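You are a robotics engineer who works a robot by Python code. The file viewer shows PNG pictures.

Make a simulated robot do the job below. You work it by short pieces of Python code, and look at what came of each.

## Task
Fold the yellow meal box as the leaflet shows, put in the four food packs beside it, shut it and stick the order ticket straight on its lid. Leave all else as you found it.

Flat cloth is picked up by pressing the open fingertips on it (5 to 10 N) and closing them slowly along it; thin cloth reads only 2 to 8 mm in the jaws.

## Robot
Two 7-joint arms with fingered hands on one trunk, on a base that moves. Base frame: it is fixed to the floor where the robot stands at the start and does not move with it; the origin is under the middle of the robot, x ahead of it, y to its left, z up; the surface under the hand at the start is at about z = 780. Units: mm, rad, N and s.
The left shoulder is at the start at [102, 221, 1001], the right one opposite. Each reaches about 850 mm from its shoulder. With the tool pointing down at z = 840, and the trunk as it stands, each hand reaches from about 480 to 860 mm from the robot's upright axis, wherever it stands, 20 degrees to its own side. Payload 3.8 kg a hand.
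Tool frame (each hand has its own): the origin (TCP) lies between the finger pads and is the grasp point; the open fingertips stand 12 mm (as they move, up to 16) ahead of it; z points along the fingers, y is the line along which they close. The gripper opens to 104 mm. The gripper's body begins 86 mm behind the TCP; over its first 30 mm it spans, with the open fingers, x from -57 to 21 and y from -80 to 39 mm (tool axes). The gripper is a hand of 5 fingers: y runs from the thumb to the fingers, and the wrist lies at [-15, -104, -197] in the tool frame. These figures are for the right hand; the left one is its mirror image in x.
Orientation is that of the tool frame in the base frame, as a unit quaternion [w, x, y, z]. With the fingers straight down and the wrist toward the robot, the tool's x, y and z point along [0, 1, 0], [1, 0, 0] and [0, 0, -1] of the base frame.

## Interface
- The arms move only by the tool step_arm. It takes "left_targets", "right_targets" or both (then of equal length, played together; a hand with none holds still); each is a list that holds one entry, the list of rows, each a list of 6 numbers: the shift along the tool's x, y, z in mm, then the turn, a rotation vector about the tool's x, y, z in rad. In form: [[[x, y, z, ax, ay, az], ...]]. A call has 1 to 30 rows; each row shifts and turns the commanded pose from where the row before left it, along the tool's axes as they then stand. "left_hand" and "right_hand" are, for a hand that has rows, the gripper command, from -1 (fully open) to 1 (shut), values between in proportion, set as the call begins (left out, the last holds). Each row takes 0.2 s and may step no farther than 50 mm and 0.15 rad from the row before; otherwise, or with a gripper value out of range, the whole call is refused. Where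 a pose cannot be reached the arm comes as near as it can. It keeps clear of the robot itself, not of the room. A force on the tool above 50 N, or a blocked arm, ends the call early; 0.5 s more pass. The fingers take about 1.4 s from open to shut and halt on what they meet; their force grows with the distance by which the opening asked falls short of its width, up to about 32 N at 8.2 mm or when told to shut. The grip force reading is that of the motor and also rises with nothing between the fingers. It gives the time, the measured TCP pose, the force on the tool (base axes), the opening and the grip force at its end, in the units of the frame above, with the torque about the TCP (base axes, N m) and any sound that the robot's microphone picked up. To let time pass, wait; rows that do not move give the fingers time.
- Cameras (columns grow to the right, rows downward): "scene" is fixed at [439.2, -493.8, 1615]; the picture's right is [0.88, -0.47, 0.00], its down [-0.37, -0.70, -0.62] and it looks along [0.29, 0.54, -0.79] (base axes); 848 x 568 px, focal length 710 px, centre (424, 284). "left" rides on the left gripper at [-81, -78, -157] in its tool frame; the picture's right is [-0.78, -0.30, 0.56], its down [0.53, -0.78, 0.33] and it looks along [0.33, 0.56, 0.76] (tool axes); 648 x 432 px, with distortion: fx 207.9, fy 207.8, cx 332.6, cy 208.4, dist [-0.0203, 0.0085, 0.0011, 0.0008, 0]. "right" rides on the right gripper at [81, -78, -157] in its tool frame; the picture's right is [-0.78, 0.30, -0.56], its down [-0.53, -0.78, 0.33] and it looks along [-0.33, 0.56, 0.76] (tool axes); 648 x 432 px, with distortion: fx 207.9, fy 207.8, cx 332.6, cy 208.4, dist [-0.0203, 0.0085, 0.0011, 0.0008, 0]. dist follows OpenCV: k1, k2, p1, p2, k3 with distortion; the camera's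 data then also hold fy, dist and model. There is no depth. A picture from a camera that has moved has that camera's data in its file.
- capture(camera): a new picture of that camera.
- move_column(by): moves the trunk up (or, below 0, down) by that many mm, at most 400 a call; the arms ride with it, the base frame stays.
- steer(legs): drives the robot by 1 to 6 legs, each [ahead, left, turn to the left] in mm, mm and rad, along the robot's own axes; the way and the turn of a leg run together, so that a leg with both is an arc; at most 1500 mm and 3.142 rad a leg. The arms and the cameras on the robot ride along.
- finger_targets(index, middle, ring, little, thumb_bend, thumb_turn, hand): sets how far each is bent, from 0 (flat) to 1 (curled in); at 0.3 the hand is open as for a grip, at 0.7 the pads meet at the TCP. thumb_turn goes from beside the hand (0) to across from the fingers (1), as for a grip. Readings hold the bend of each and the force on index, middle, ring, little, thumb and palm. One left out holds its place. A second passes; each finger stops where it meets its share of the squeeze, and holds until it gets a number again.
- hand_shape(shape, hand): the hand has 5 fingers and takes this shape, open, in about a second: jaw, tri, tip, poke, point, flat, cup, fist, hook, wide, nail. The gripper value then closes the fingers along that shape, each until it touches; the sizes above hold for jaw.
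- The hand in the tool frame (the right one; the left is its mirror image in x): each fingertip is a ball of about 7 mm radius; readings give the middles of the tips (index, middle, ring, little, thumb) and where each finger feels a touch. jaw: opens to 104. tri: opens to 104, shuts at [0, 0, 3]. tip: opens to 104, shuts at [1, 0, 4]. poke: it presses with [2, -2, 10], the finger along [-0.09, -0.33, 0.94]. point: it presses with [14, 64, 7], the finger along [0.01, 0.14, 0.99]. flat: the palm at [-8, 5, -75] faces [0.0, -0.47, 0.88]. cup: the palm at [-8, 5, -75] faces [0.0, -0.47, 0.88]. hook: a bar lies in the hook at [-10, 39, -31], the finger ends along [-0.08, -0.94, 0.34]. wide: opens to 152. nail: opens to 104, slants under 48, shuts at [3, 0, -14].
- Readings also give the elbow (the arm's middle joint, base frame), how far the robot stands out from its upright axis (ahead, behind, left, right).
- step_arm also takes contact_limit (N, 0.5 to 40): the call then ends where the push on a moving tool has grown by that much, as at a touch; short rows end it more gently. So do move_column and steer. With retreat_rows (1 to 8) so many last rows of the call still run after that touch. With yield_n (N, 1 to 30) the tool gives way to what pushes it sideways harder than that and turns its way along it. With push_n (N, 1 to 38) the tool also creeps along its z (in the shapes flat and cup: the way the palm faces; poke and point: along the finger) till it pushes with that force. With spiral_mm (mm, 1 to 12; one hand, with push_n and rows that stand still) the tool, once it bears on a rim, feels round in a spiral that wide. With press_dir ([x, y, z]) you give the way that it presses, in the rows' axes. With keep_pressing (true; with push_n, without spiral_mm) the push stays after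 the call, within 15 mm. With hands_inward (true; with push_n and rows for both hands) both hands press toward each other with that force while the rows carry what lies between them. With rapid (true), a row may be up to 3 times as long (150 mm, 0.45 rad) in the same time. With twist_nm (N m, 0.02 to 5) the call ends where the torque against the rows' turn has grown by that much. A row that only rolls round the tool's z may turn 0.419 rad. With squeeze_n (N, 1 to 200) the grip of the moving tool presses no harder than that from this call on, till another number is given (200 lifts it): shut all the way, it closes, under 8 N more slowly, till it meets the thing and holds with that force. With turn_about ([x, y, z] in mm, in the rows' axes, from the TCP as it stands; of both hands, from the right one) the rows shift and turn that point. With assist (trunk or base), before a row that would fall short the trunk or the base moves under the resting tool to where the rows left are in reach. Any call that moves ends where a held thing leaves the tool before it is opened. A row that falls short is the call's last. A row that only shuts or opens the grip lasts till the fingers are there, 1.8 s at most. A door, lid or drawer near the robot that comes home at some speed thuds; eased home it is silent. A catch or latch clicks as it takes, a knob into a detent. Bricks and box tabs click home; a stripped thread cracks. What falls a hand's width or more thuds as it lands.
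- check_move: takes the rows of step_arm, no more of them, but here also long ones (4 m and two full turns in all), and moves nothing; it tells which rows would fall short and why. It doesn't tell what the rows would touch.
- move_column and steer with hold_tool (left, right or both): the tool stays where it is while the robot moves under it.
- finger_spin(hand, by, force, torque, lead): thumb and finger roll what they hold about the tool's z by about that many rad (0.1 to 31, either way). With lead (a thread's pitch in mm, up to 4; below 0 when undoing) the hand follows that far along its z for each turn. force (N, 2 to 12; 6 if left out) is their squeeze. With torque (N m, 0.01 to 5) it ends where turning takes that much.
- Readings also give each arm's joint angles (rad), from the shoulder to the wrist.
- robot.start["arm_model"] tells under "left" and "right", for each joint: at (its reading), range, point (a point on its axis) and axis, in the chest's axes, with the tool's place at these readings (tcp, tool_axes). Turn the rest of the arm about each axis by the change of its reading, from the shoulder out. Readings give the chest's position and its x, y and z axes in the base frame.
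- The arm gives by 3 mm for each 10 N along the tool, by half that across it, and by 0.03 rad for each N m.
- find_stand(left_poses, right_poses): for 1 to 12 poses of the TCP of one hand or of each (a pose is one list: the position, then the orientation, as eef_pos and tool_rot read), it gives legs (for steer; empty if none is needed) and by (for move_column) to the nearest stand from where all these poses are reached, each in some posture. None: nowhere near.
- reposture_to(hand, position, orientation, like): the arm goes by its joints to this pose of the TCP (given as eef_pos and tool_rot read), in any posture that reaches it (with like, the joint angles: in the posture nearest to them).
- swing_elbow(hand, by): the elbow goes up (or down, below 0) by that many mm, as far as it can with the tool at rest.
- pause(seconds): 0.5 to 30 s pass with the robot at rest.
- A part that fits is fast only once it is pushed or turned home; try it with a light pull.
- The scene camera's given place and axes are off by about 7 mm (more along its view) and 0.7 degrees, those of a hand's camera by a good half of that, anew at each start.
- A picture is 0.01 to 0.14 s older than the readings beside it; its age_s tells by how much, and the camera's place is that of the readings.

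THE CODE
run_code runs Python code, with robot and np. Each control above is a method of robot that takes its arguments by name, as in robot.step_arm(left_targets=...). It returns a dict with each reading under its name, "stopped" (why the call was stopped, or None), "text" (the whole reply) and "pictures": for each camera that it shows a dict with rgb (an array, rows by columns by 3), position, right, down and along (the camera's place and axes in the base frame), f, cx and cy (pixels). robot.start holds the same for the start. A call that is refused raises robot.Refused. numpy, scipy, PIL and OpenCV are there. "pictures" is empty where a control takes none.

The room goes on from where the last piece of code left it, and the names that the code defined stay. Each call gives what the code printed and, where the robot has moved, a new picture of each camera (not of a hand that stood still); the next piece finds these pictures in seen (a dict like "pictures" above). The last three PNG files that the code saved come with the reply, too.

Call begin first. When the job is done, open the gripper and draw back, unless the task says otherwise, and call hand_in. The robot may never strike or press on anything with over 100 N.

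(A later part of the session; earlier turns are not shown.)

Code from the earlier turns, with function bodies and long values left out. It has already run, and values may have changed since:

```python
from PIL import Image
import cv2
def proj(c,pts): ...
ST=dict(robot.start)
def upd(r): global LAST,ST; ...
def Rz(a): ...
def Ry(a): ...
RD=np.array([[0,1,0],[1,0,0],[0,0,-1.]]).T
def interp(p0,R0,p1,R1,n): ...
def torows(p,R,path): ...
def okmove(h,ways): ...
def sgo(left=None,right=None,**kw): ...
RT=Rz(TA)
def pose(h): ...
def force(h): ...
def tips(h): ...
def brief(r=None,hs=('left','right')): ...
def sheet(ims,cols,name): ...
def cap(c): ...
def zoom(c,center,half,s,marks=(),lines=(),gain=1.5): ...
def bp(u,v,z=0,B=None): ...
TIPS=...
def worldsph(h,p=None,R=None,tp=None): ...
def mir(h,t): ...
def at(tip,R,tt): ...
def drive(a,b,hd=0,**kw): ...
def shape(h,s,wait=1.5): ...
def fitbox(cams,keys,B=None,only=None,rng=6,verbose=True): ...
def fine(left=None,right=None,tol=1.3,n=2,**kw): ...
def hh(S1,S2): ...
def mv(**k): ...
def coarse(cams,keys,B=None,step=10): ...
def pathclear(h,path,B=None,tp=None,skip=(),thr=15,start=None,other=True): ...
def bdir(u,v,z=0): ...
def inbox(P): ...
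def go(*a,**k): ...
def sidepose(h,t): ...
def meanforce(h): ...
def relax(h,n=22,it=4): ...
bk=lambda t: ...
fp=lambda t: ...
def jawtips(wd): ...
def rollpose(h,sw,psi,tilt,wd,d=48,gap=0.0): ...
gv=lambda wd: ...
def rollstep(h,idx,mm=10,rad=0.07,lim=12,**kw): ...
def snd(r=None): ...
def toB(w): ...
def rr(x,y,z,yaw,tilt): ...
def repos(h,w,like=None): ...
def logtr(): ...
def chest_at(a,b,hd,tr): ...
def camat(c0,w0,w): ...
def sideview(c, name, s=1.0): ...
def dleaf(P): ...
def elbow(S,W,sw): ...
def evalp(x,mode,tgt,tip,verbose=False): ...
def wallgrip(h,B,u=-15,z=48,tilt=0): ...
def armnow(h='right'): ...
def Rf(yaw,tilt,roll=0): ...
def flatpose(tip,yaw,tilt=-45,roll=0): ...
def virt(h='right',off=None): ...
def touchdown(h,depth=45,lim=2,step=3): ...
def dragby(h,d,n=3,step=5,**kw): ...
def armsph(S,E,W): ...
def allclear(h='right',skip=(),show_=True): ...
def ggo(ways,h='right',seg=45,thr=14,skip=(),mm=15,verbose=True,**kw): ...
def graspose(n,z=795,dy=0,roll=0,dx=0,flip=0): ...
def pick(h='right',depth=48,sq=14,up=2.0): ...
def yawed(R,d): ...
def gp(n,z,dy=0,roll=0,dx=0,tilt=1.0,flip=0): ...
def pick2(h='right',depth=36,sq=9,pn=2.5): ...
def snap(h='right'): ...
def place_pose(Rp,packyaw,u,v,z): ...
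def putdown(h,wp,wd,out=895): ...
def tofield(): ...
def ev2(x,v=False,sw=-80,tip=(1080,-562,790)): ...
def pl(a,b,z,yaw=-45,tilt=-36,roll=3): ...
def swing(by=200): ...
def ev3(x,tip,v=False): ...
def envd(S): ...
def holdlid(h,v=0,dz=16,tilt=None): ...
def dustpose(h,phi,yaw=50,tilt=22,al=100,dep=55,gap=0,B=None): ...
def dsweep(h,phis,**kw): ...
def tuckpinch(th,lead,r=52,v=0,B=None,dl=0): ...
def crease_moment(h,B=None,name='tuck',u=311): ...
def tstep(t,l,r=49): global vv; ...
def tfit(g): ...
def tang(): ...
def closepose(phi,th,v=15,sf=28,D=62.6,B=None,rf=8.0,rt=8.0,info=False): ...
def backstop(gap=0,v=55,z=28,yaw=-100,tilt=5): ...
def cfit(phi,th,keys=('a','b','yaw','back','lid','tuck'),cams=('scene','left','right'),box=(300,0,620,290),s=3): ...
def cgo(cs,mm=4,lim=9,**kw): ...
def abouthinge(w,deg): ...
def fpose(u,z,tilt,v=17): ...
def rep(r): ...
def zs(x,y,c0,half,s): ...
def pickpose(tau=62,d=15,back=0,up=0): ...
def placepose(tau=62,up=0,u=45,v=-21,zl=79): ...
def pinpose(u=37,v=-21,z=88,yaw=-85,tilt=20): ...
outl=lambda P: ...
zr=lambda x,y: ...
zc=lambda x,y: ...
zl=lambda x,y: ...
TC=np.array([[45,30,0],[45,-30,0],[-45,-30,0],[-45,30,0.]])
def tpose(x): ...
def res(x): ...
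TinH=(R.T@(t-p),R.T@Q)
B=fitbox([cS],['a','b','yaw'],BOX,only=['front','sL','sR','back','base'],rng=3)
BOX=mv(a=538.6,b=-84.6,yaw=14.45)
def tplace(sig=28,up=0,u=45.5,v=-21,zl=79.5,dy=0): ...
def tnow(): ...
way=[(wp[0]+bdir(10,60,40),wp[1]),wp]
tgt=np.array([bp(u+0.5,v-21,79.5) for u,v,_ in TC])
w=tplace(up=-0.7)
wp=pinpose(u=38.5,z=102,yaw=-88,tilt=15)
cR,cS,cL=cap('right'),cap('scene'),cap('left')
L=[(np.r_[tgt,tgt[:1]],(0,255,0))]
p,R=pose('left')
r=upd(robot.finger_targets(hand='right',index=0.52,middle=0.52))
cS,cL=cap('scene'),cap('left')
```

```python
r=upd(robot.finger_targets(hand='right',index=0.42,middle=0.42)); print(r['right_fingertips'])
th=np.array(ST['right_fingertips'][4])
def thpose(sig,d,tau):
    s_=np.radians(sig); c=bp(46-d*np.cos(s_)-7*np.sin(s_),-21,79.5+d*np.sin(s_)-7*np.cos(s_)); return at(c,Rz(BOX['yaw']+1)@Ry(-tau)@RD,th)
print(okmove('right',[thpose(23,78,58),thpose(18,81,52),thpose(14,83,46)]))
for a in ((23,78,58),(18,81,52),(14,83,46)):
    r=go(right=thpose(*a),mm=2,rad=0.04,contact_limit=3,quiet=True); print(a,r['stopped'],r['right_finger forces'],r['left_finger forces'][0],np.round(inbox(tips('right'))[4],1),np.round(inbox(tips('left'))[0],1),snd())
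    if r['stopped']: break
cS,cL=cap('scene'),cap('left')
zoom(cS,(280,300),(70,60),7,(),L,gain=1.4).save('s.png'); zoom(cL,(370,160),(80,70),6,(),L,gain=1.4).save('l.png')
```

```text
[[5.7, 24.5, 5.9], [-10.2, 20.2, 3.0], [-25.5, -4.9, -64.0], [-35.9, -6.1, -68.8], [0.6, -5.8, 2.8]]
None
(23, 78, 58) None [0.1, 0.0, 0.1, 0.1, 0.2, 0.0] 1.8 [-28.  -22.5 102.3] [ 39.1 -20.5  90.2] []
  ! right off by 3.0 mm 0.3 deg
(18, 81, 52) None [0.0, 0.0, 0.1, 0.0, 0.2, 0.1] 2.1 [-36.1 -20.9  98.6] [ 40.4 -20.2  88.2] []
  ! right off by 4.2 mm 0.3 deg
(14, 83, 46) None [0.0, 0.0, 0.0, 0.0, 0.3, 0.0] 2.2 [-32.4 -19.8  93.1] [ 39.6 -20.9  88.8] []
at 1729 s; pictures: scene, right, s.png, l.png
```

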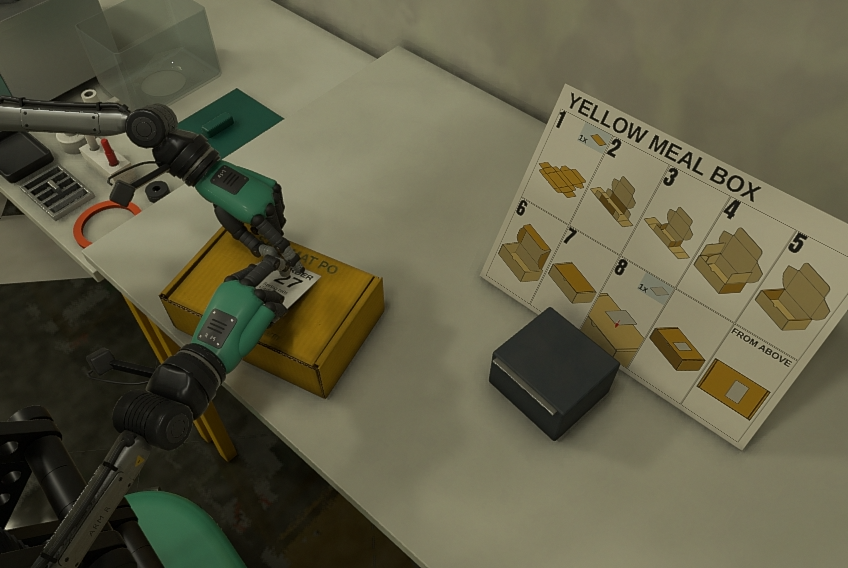

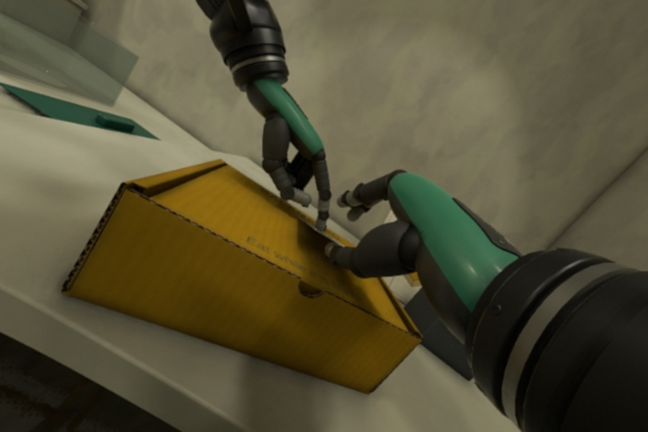

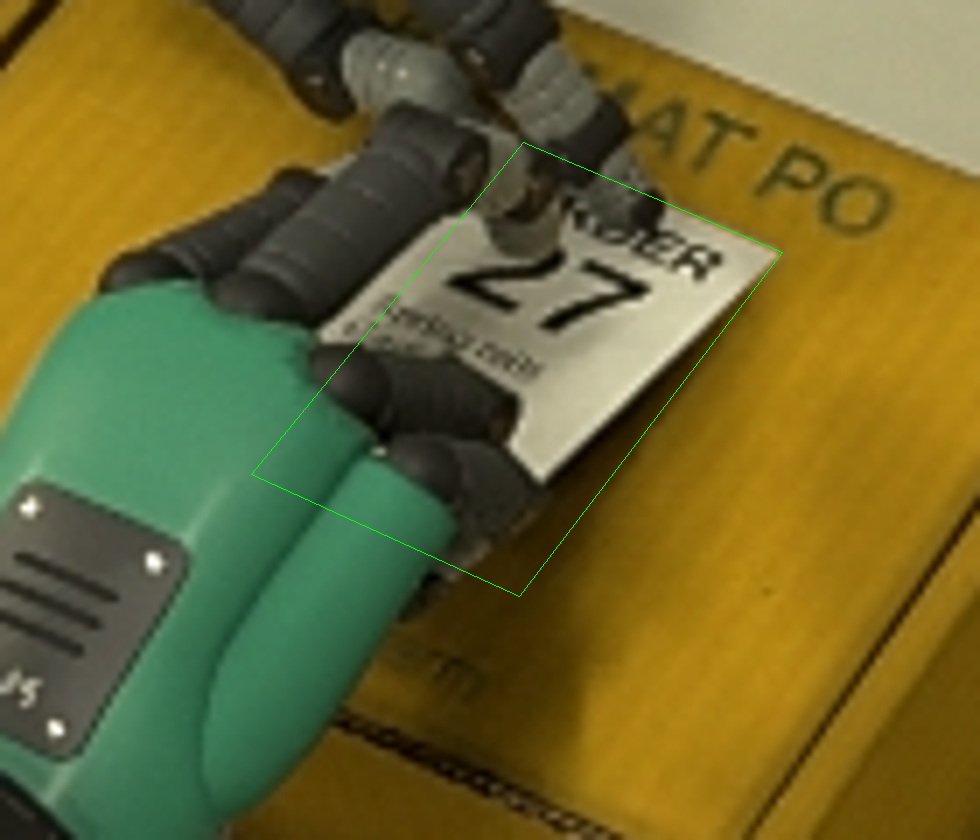

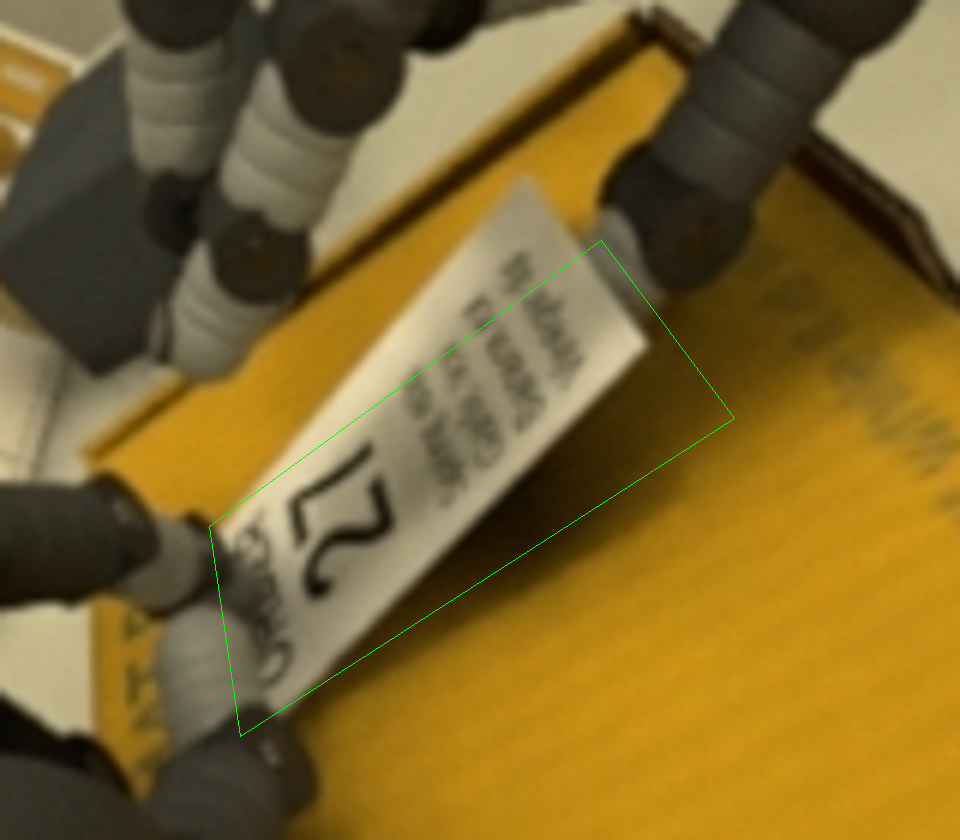

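```python
R_=Rz(BOX['yaw']+1)@Ry(-45)@RD
for u,z in((-42,91),(-48,90),(-54,90),(-66,92)):
    r=go(right=at(bp(u,-21,z),R_,th),mm=1.5,contact_limit=3,quiet=True); print(u,r['stopped'],r['right_finger forces'],r['left_finger forces'][0],np.round(inbox(tips('right'))[4],1),np.round(inbox(tips('left'))[0],1),snd())
    if r['stopped']: break
p,R=pose('right'); go(right=(p+bdir(-50,-10,40),R),mm=10,quiet=True)
cS,cL=cap('scene'),cap('left')
zoom(cS,(280,300),(70,60),7,(),L,gain=1.4).save('s.png'); zoom(cL,(370,160),(80,70),6,(),L,gain=1.4).save('l.png')
```

```text
-42 None [0.1, 0.0, 0.0, 0.0, 0.2, 0.0] 2.3 [-43.3 -22.6  90.4] [ 38.5 -20.8  87.5] []
-48 None [0.0, 0.0, 0.0, 0.0, 0.2, 0.0] 2.3 [-48.9 -21.8  90.2] [ 38.5 -20.6  87.3] []
-54 None [0.0, 0.0, 0.0, 0.1, 0.1, 0.0] 0.9 [-54.2 -21.3  89. ] [ 39.1 -20.3  87.7] []
-66 None [0.0, 0.0, 0.0, 0.1, 0.1, 0.0] 2.1 [-64.8 -21.8  93.8] [ 38.5 -21.   86.2] []
at 1738 s; pictures: scene, right, left, s.png, l.png
```

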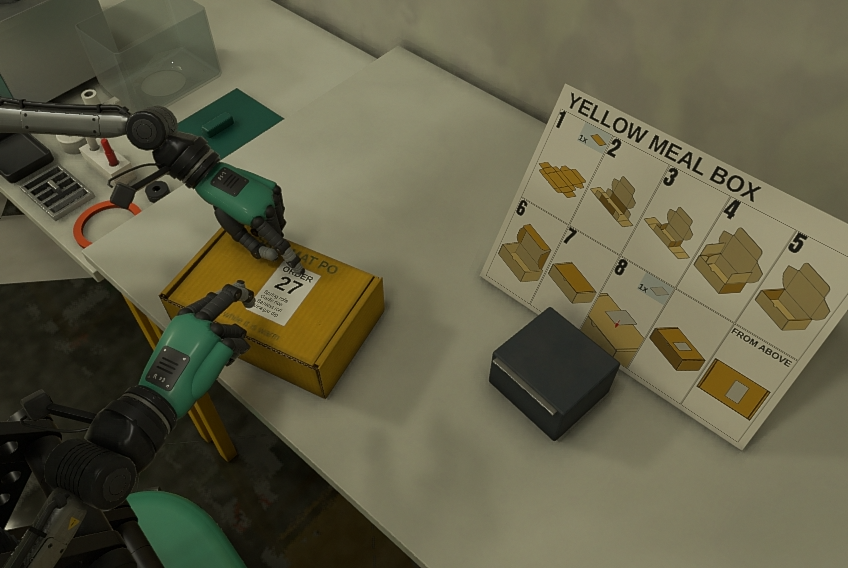

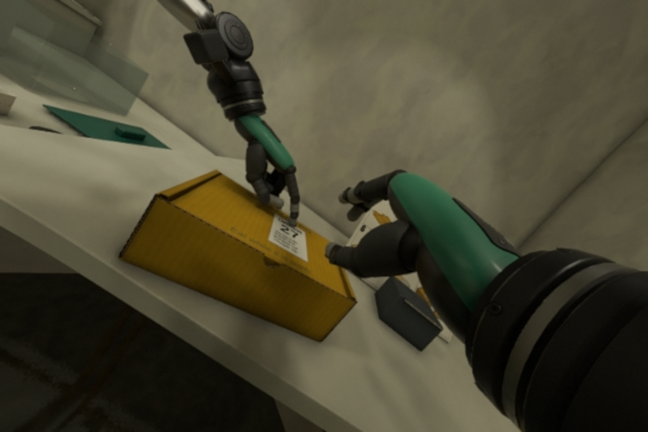

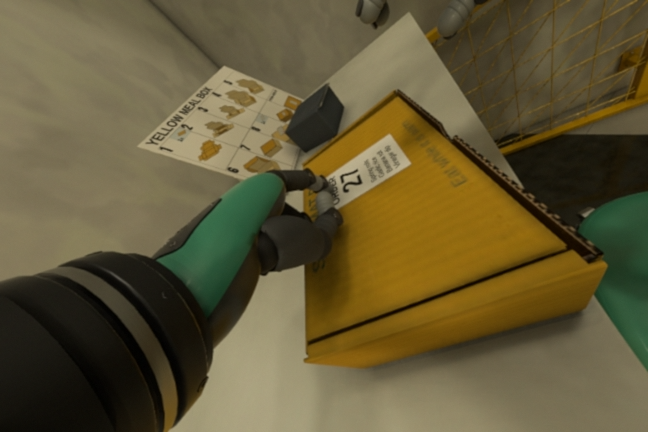

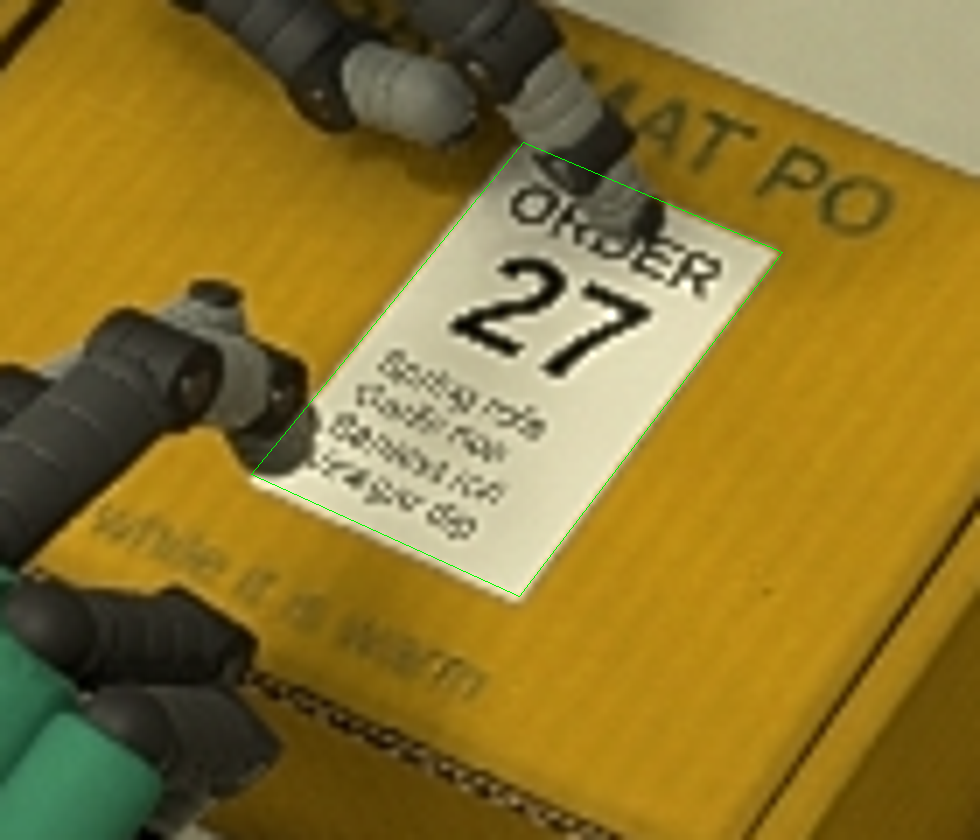

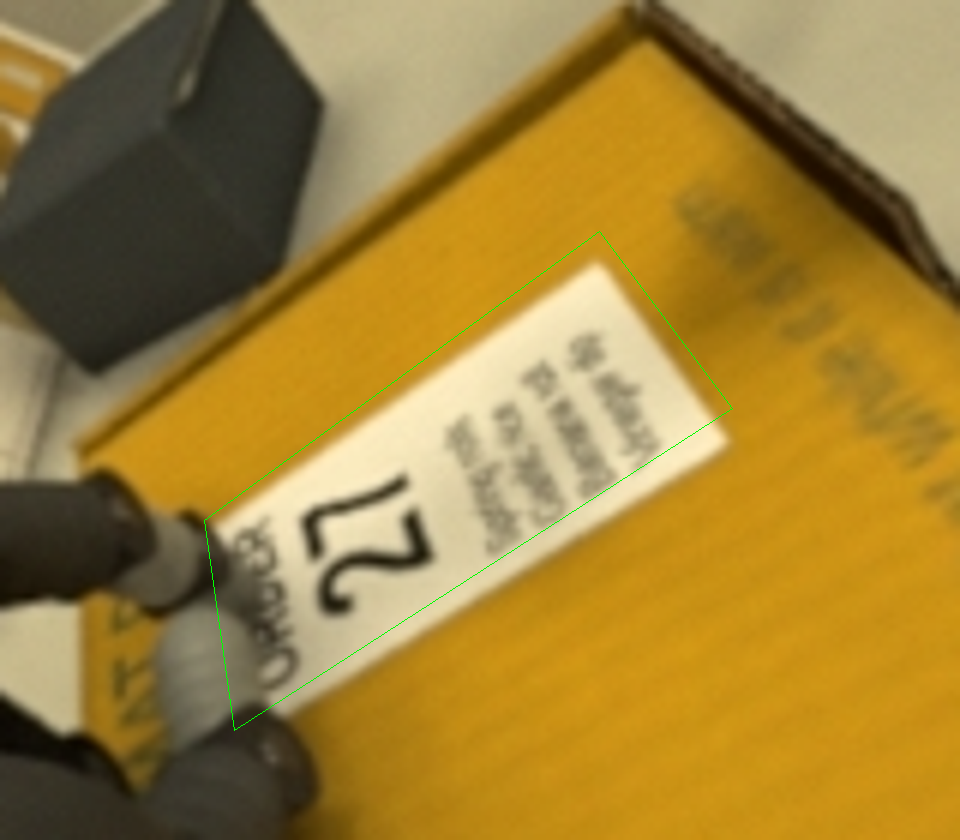

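```python
p,R=pose('left'); go(left=(p+[0,0,14],R),mm=3,quiet=True); go(left=(p+bdir(0,50,70),R),mm=12,quiet=True)
p,R=pose('right'); ggo([(np.array([520,-330,1000.]),Rf(10,35))],'right',seg=120,mm=20,thr=10)
def measure_ticket(name='s.png'):
    cs=[cap('scene') for i in range(4)]; c=dict(cs[0],rgb=np.mean([k['rgb'].astype(np.float32) for k in cs],0))
    s_=4; U=np.arange(100,-100,-1/s_)-0.5/s_; V=np.arange(145,-145,-1/s_)-0.5/s_; UU,VV=np.meshgrid(U,V,indexing='ij')
    P=np.stack([UU,VV,78+0.018*UU],-1)@Rz(BOX['yaw']).T+bp(0,0,0); uv=proj(c,P).astype(np.float32)
    im=cv2.remap(c['rgb'].astype(np.float32),uv[...,0],uv[...,1],cv2.INTER_CUBIC); Image.fromarray(np.clip(im*1.4,0,255).astype(np.uint8)).save(name)
    bl=cv2.GaussianBlur(im[...,2],(0,0),1.5); gr=cv2.GaussianBlur(im[...,0],(0,0),1.5)
    def edge(img,axis,lo,hi,rng,sign):
        pts=[]
        for t in np.arange(*rng,2.):
            if axis=='v': i=np.argmin(abs(U-t)); m=(V>lo)&(V<hi); g=np.gradient(img[i])[m]*sign; pts.append((t,V[m][np.argmax(g)]))
            else: j=np.argmin(abs(V-t)); m=(U>lo)&(U<hi); g=np.gradient(img[:,j])[m]*sign; pts.append((t,U[m][np.argmax(g)]))
        pts=np.array(pts); k=np.polyfit(pts[:,0],pts[:,1],1); return round(float(np.mean(pts[:,1])),1),round(float(np.degrees(np.arctan(k[0]))*(1 if axis=='v' else -1)),2)
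    print('ticket left',edge(bl,'v',4,18,(-38,38),1),'right',edge(bl,'v',-60,-46,(-38,38),-1),'far',edge(bl,'u',41,53,(-45,3),1),'near',edge(bl,'u',-53,-40,(-45,3),-1))
    print('lid left',edge(gr,'v',105,115,(-65,65),1),'right',edge(gr,'v',-117,-105,(-65,65),-1),'back',edge(bl,'u',73,90,(-100,100),-1))
measure_ticket()
```

```text
E [ -20. -416.  977.] W [ 279. -298. 1046.] L 259 {} [-0.39, 0.51, -0.22, 2.48, 0.0, -0.55, 0.34]
  E [  29. -495. 1016.] W [ 326. -382. 1099.] L 282 {} [-0.22, 0.79, 0.02, 2.4, 0.42, -0.67, 0.4]
ticket left (10.1, 0.46) right (-50.1, 0.49) far (45.6, 0.21) near (-45.0, 0.08)
lid left (111.9, 0.7) right (-113.3, 0.25) back (78.5, 0.3)
at 1744 s; pictures: scene, right, left, s.png
```

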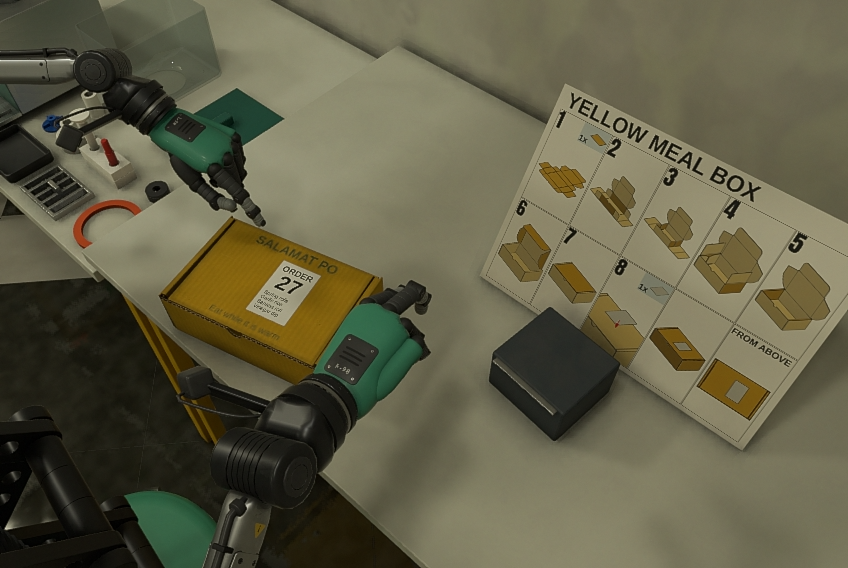

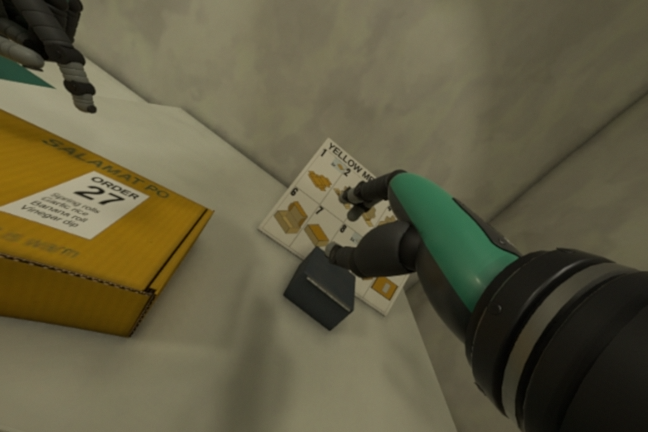

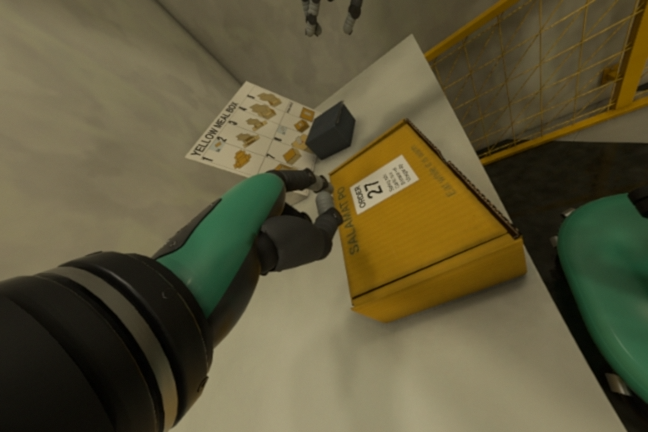

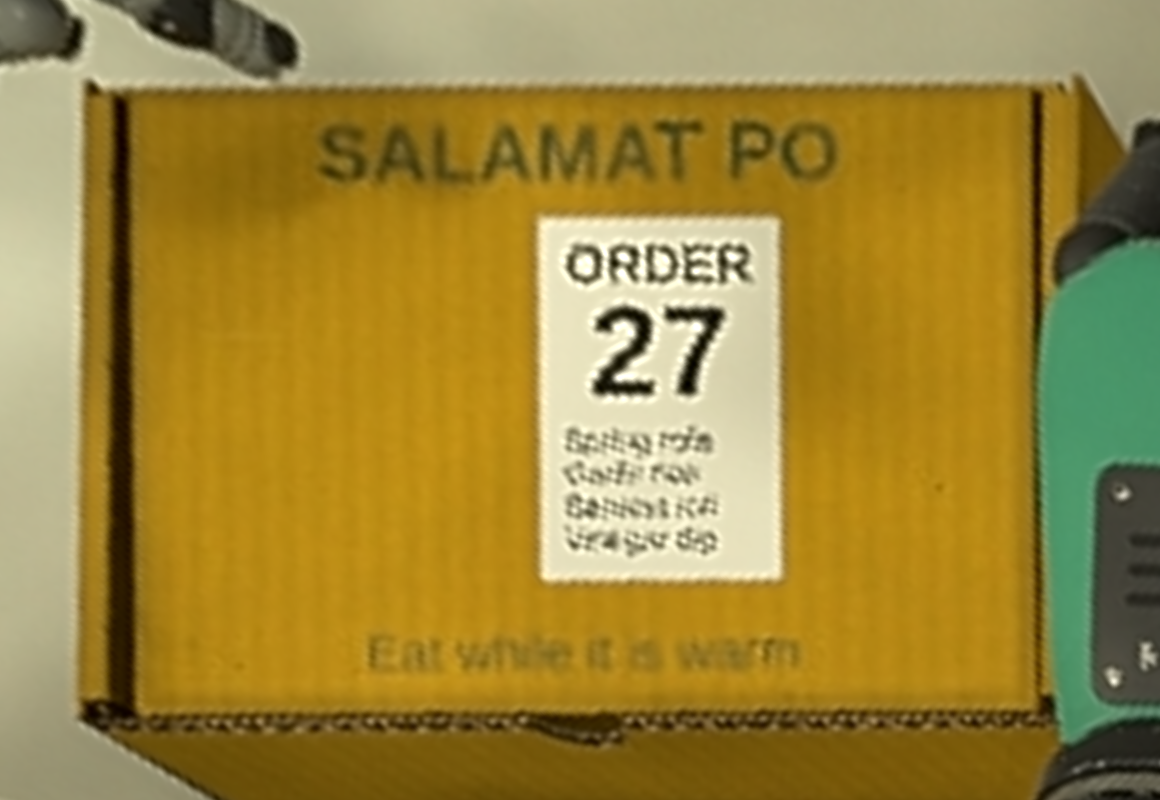

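```python
PK=dict(yaw=-80,tilt=10)
def dab(u,v,n=8,rows=9):
    zl=78+0.018*u+7.5
    w=pinpose(u=u,v=v,z=zl+9,**PK); go(left=w,mm=12,quiet=True); fine(left=w,tol=1.5,n=1)
    r=go(left=pinpose(u=u,v=v,z=zl-5,**PK),mm=2,contact_limit=1.8,quiet=True) if False else upd(robot.step_arm(left_targets=[torows(*pose('left'),interp(*pose('left'),*pinpose(u=u,v=v,z=zl-6,**PK),8))],contact_limit=1.8))
    p,R=pose('left')
    r=upd(robot.step_arm(left_targets=[[[0]*6]*rows],push_n=n,press_dir=[float(x) for x in R.T@np.array([0,0,-1.])]))
    print((u,v),np.round(inbox(tips('left'))[0],1),'F',np.round(force('left'),1),r['left_finger forces'][0],r['stopped'],snd())
    p,R=pose('left'); go(left=(p+[0,0,15],R),mm=4,quiet=True)
w=pinpose(u=0,v=-20,z=115,**PK); print(pathclear('left',[w],thr=15)); sgo(left=w,mm=15,quiet=True)
dab(0,-20,n=9,rows=14)
for u,v in((-32,-2),(-32,-38),(32,-38),(32,-2)): dab(u,v,n=7,rows=10)
p,R=pose('left'); go(left=(p+bdir(10,60,60),R),mm=15,quiet=True)
measure_ticket()
```

```text
{}
  ! left off by 3.3 mm 0.2 deg
(0, -20) [ -0.  -19.9  82.6] F [-1.2  1.  10.5] 9.8 None []
  ! left off by 6.4 mm 1.4 deg
(-32, -2) [-31.   -0.7  81.4] F [-0.8  1.1  6.1] 6.4 None []
  ! left off by 3.0 mm 0.3 deg
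(-32, -38) [-34.1 -39.2  82.7] F [-0.2  2.9  6.9] 7.8 None []
  ! left off by 3.8 mm 1.1 deg
  ! left off by 3.7 mm 0.2 deg
(32, -38) [ 29.3 -38.8  83.5] F [-0.3 -0.3  6.4] 7.4 None []
  ! left off by 5.7 mm 1.1 deg
(32, -2) [33.9 -0.  82.8] F [-1.3  1.6  6.8] 7.2 None []
  ! left off by 4.4 mm 1.1 deg
ticket left (10.0, 0.38) right (-50.1, 0.43) far (45.7, 0.17) near (-45.1, 0.15)
lid left (111.9, 0.7) right (-113.4, 0.29) back (78.5, 0.29)
at 1785 s; pictures: scene, left, s.png
```

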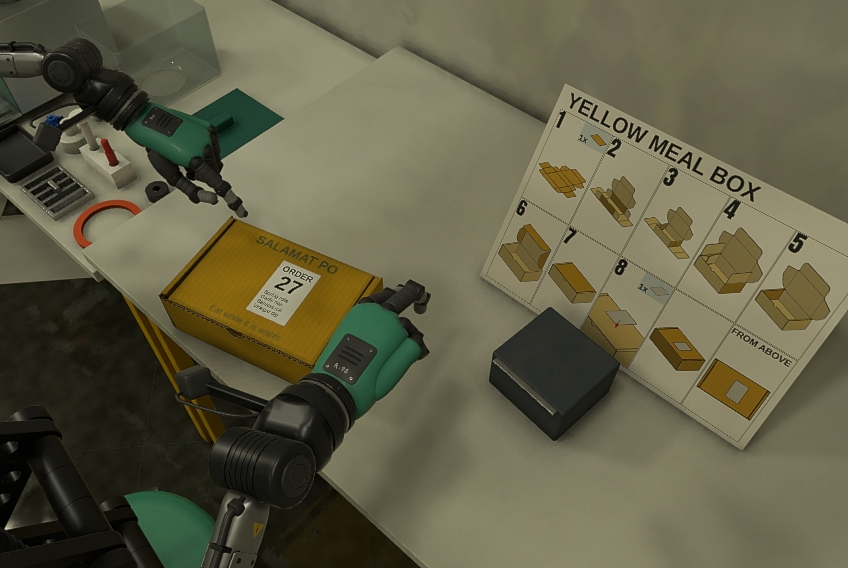

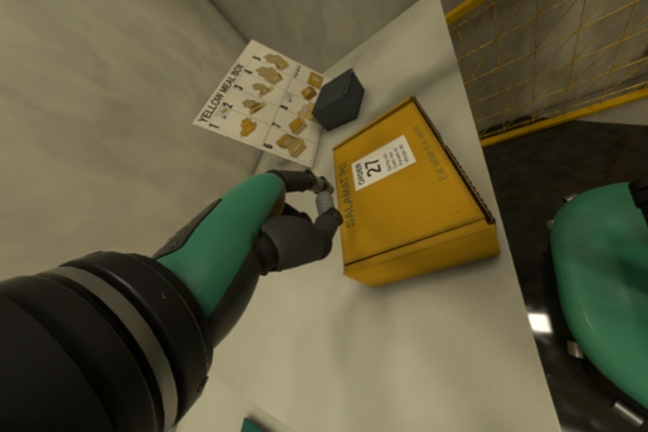

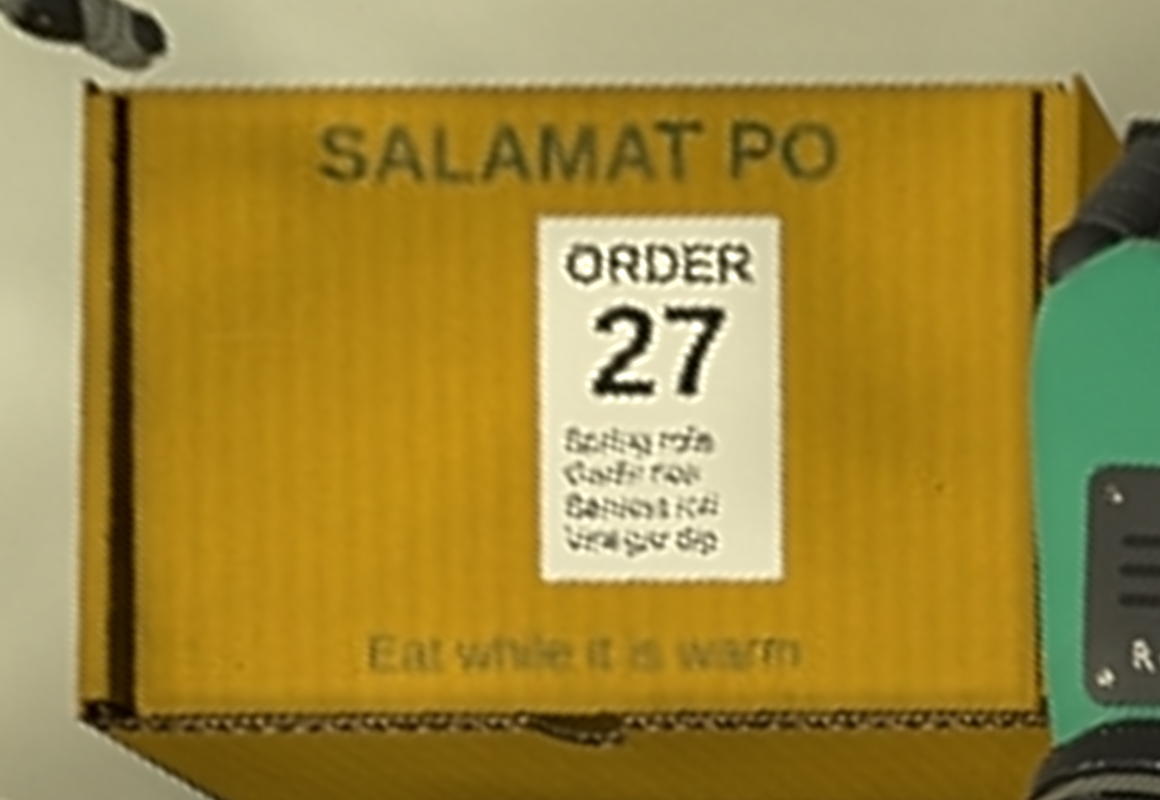

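```python
zl=85.5
w=pinpose(u=0,v=-16,z=zl+9,**PK); go(left=w,mm=12,quiet=True); fine(left=w,tol=1.5,n=1)
upd(robot.step_arm(left_targets=[torows(*pose('left'),interp(*pose('left'),*pinpose(u=0,v=-16,z=zl-6,**PK),8))],contact_limit=1.5))
p,R=pose('left'); pd=[float(x) for x in R.T@np.array([0,0,-1.])]
upd(robot.step_arm(left_targets=[[[0]*6]*5],push_n=3,press_dir=pd)); print(np.round(inbox(tips('left'))[0],1),np.round(force('left')@Rz(BOX['yaw']),1))
d=[float(x) for x in R.T@bdir(0,-1,0)]
r=upd(robot.step_arm(left_targets=[[d+[0,0,0]]*7+[[0]*6]*3],push_n=3,press_dir=pd)); print(np.round(inbox(tips('left'))[0],1),np.round(RT.T@np.array(r['left_mean force'])@Rz(BOX['yaw']),1),r['left_finger forces'])
p,R=pose('left'); go(left=(p+[0,0,16],R),mm=4,quiet=True); p,R=pose('left'); go(left=(p+bdir(10,60,60),R),mm=15,quiet=True)
measure_ticket()
```

```text
[  0.5 -13.5  84.5] [0.8 0.3 2. ]
[ -0.8 -20.2  84.8] [-0.1  0.5  2.5] [2.3, 0.1, 0.0, 0.0, 0.0, 0.0]
  ! left off by 3.2 mm 0.2 deg
  ! left off by 3.3 mm 0.2 deg
ticket left (10.0, 0.4) right (-50.1, 0.44) far (45.7, 0.14) near (-45.0, 0.15)
lid left (111.7, 0.3) right (-113.5, 0.18) back (78.5, 0.28)
at 1796 s; pictures: scene, left, s.png
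```

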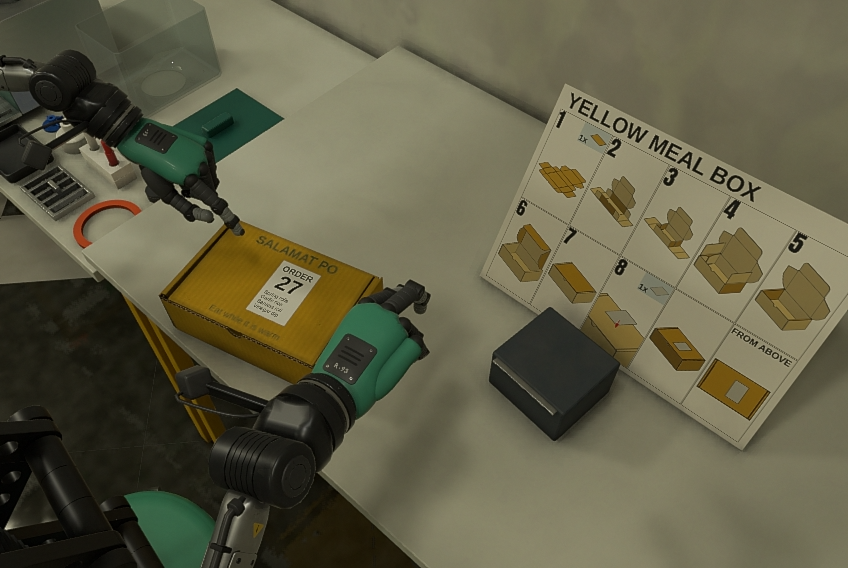

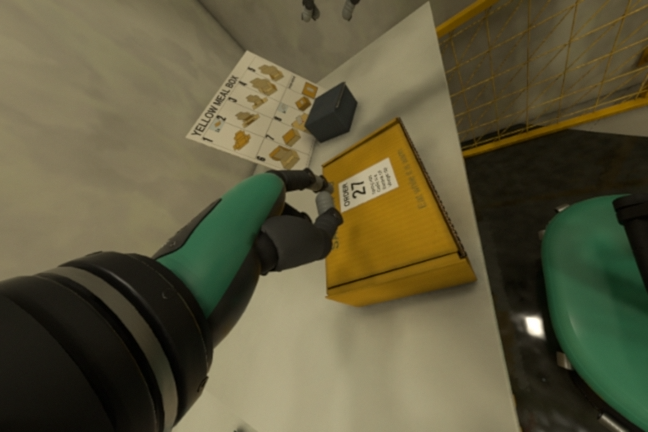

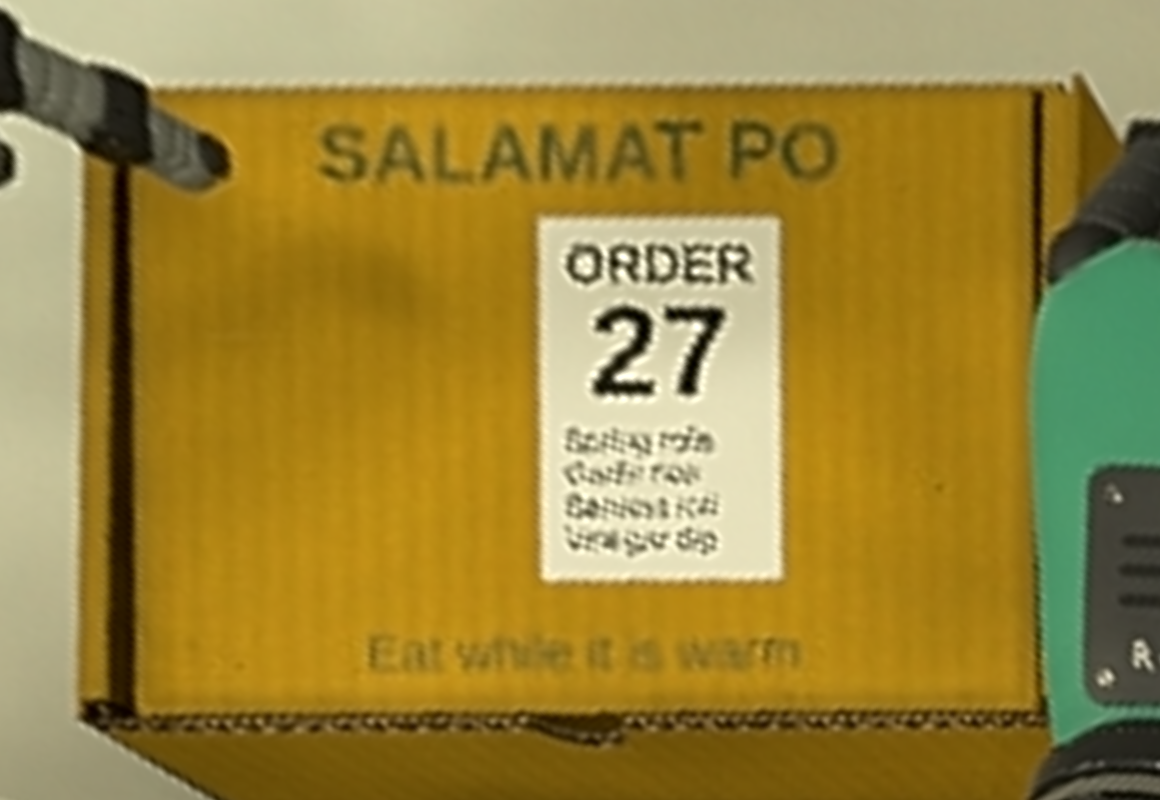

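```python
def nud(u,z,v=35): return at(bp(u,v,z),Rz(BOX['yaw']-35)@Ry(-22)@RD,mir('left',TIPS['point'][0]))
way=[nud(-112,130),nud(-108,30)]
print(okmove('left',way+[nud(-48,30)]),pathclear('left',way,thr=30))
ggo(way,'left',seg=80,mm=15,thr=6)
r=go(left=nud(-48,30),mm=3,contact_limit=5); 
p,R=pose('left'); go(left=(p+bdir(-22,0,0),R),mm=6,quiet=True); go(left=(p+bdir(-30,30,120),R),mm=18,quiet=True)
B=coarse([cap('scene')],('a','b','yaw'),mv(a=570,b=-78,yaw=6),8)
BOX=fitbox([cap('scene')],['a','b','yaw'],B,only=['front','sL','sR','back','base'],rng=5)
measure_ticket()
```

```text
row 1, 2 (row 1: joint 4 at its end (1 is at the shoulder); short by 85.0 mm and 0.401 rad; another posture of the arm reaches the last pose; with assist the robot looks for a place from which the rows are in reach) {'front': 20, 'tuck': 24, 'lid': 29, 'table': 23}
Traceback (most recent call last):
  File "code232", line 4, in <module>
    ggo(way,'left',seg=80,mm=15,thr=6)
    ~~~^^^^^^^^^^^^^^^^^^^^^^^^^^^^^^^
  File "code136", line 20, in ggo
    if m: raise RuntimeError(m)
          ^^^^^^^^^^^^^^^^^^^^^
RuntimeError: row 1, 2 (row 1: joint 4 at its end (1 is at the shoulder); short by 85.0 mm and 0.401 rad; another posture of the arm reaches the last pose; with assist the robot looks for a place from which the rows are in reach)
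at 1796 s; pictures: scene
```

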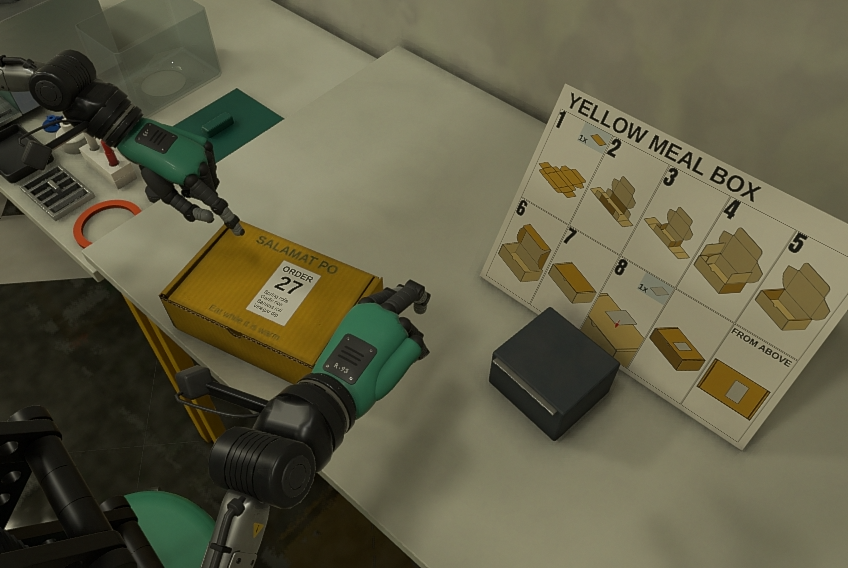

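```python
print(np.round(inbox(tips('left'))[:,2].min()),np.round(tips('right')[:,2].min()))
drive(-60,-70,-8)
way=[nud(-112,130),nud(-108,30)]
m=okmove('left',way+[nud(-48,30)]); print(m,pathclear('left',way,thr=30))
if not m:
    ggo(way,'left',seg=80,mm=15,thr=6)
    r=go(left=nud(-48,30),mm=3,contact_limit=5)
    p,R=pose('left'); go(left=(p+bdir(-22,0,0),R),mm=6,quiet=True); go(left=(p+bdir(-20,30,120),R),mm=18,quiet=True)
    B=coarse([cap('scene')],('a','b','yaw'),mv(a=570,b=-78,yaw=6),8)
    BOX=fitbox([cap('scene')],['a','b','yaw'],B,only=['front','sL','sR','back','base'],rng=5)
    measure_ticket()
```

```text
160.0 995.0
at [-59.4 -72.4  -8.1] None
None {'front': 19, 'tuck': 23, 'lid': 28, 'table': 22}
  E [ 109.  397. 1116.] W [ 299.  129. 1087.] L 326 {} [0.5, 1.2, -0.8, 2.24, 0.96, -0.65, 0.15]
  E [ 101.  384. 1083.] W [ 268.  101. 1071.] L 309 {'h_front': 68} [0.36, 1.1, -0.74, 2.3, 0.52, -0.75, 0.54]
  E [  82.  357. 1036.] W [ 238.   68. 1050.] L 302 {'h_front': 60, 'h_lid': 65, 'h_tuck': 66} [0.21, 0.93, -0.72, 2.33, 0.13, -0.9, 0.78]
  E [ 62. 317. 992.] W [ 216.   28. 1029.] L 310 {'h_front': 50, 'h_lid': 55, 'h_tuck': 55} [0.13, 0.73, -0.74, 2.3, -0.2, -1.04, 0.92]
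  E [ 53. 315. 988.] W [219.  31. 981.] L 344 {'h_front': 19, 'h_tuck': 26, 'h_lid': 28, 'h_dL': 60} [0.09, 0.72, -0.78, 2.17, -0.29, -0.91, 0.98]
  E [ 39. 301. 976.] W [220.  30. 929.] L 382 {'h_front': 18, 'h_tuck': 22, 'h_lid': 38, 'h_dL': 47} [0.04, 0.65, -0.78, 2.02, -0.43, -0.78, 1.05]
t 1808.0 stopped: None
  left [431.8 -28.1 785.8] z [ 0.35 -0.13 -0.93] y [ 0.87 -0.33  0.37] F [-1.5  0.3  0.3] w 0.0 ff [1.2, 0.0, 0.0, 0.0, 0.1, 0.0]
  > stops so far: 1
{'a': 573.2, 'b': -80.1, 'yaw': 9.0} n 116 med 0.02
ticket left (10.5, 0.29) right (-49.7, 0.13) far (46.0, -0.11) near (-44.6, 0.14)
lid left (112.3, 0.43) right (-112.9, -0.05) back (79.0, 0.09)
at 1811 s; pictures: scene, right, left, s.png
```

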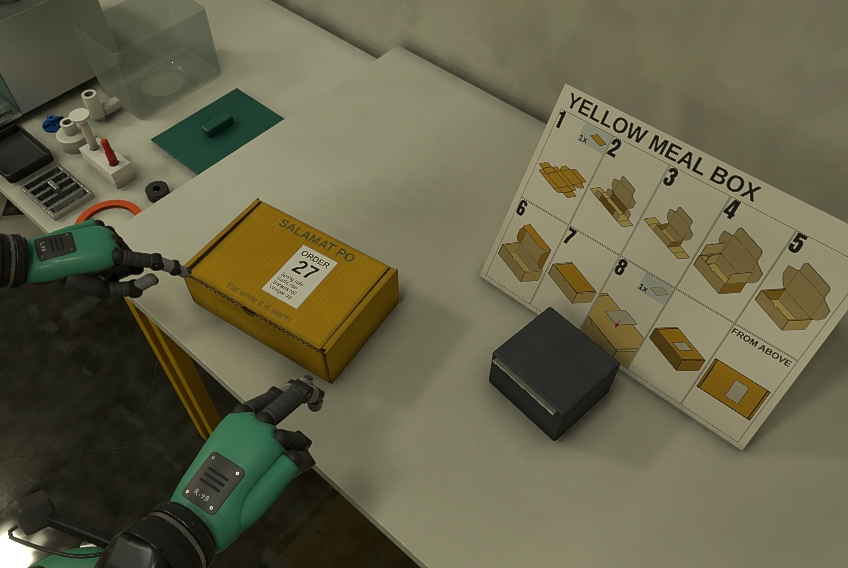

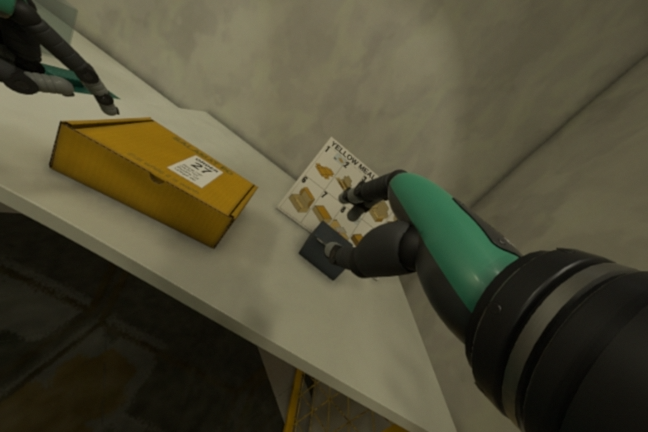

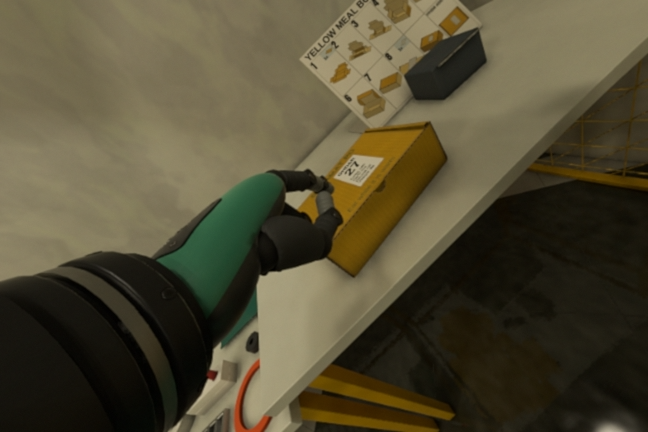

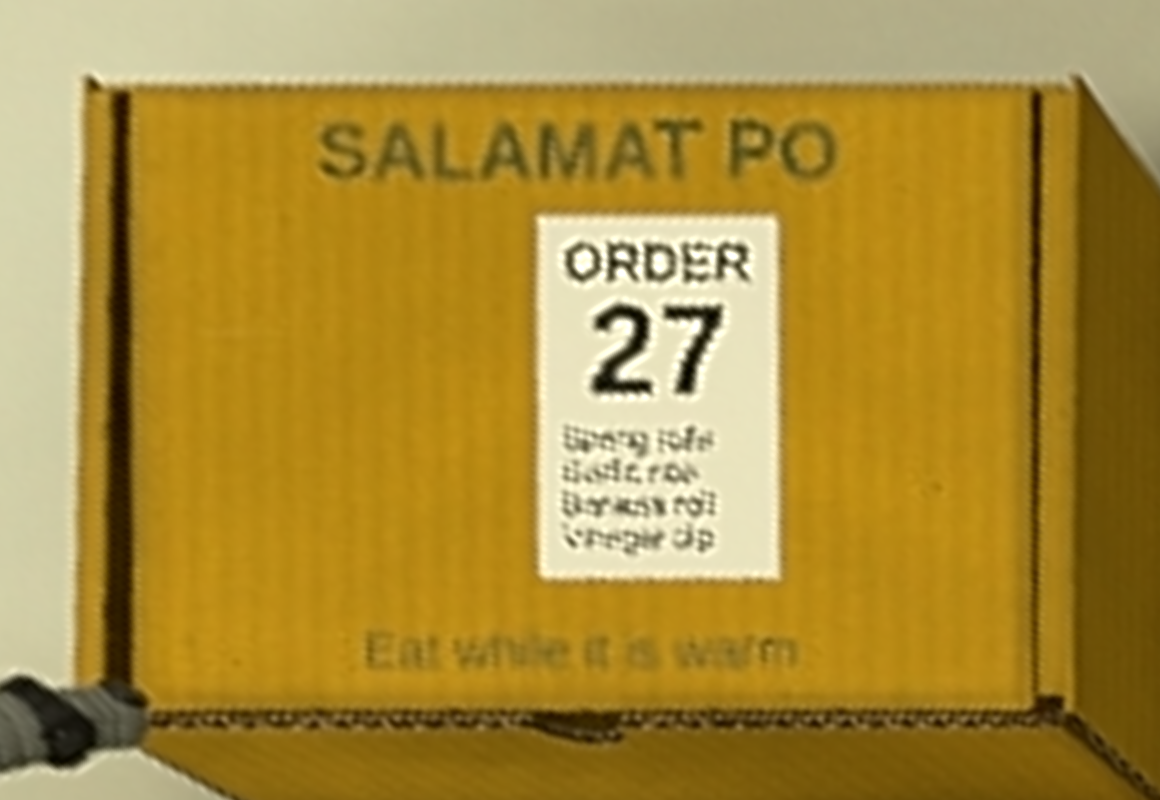

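```python
drive(-180,-72,-8)
shape('left','jaw',wait=0); shape('right','jaw',wait=0)
upd(robot.step_arm(left_targets=[[[0]*6]*6],right_targets=[[[0]*6]*6],left_hand=-1,right_hand=-1,squeeze_n=200))
upd(robot.pause(seconds=30)); brief(); print(snd())
measure_ticket('t.png')
s0=robot.start['pictures']['scene']['rgb']; s1=cap('scene')['rgb']
sheet([Image.fromarray(np.clip(s*1.3,0,255).astype(np.uint8)) for s in (s0,s1)],1,'a.png')
d=np.abs(cv2.GaussianBlur(s0.astype(np.float32),(0,0),1)-cv2.GaussianBlur(s1.astype(np.float32),(0,0),1)).max(-1)
Image.fromarray(np.clip(d*4,0,255).astype(np.uint8)).save('d.png')
```

```text
at [-185.7  -69.9   -8.1] None
t 1845.7 stopped: None
  left [287.3  -2.7 905. ] z [ 0.34 -0.13 -0.93] y [ 0.87 -0.33  0.37] F [ 0.5 -0.2  0.1] w 98.3 ff [0.0, 0.0, 0.0, 0.1, 0.1, 0.1]
  right [ 253.7 -330.4 1000. ] z [ 0.57  0.11 -0.81] y [0.8  0.14 0.58] F [ 0.6 -0.1 -0.9] w 103.0 ff [0.0, 0.0, 0.0, 0.0, 0.0, 0.1]
  > stops so far: 1
[]
ticket left (10.6, 0.3) right (-49.7, 0.13) far (46.0, -0.01) near (-44.6, 0.21)
lid left (112.3, 0.45) right (-112.9, -0.05) back (79.0, 0.09)
at 1846 s; pictures: scene, right, left, t.png, a.png, d.png
```

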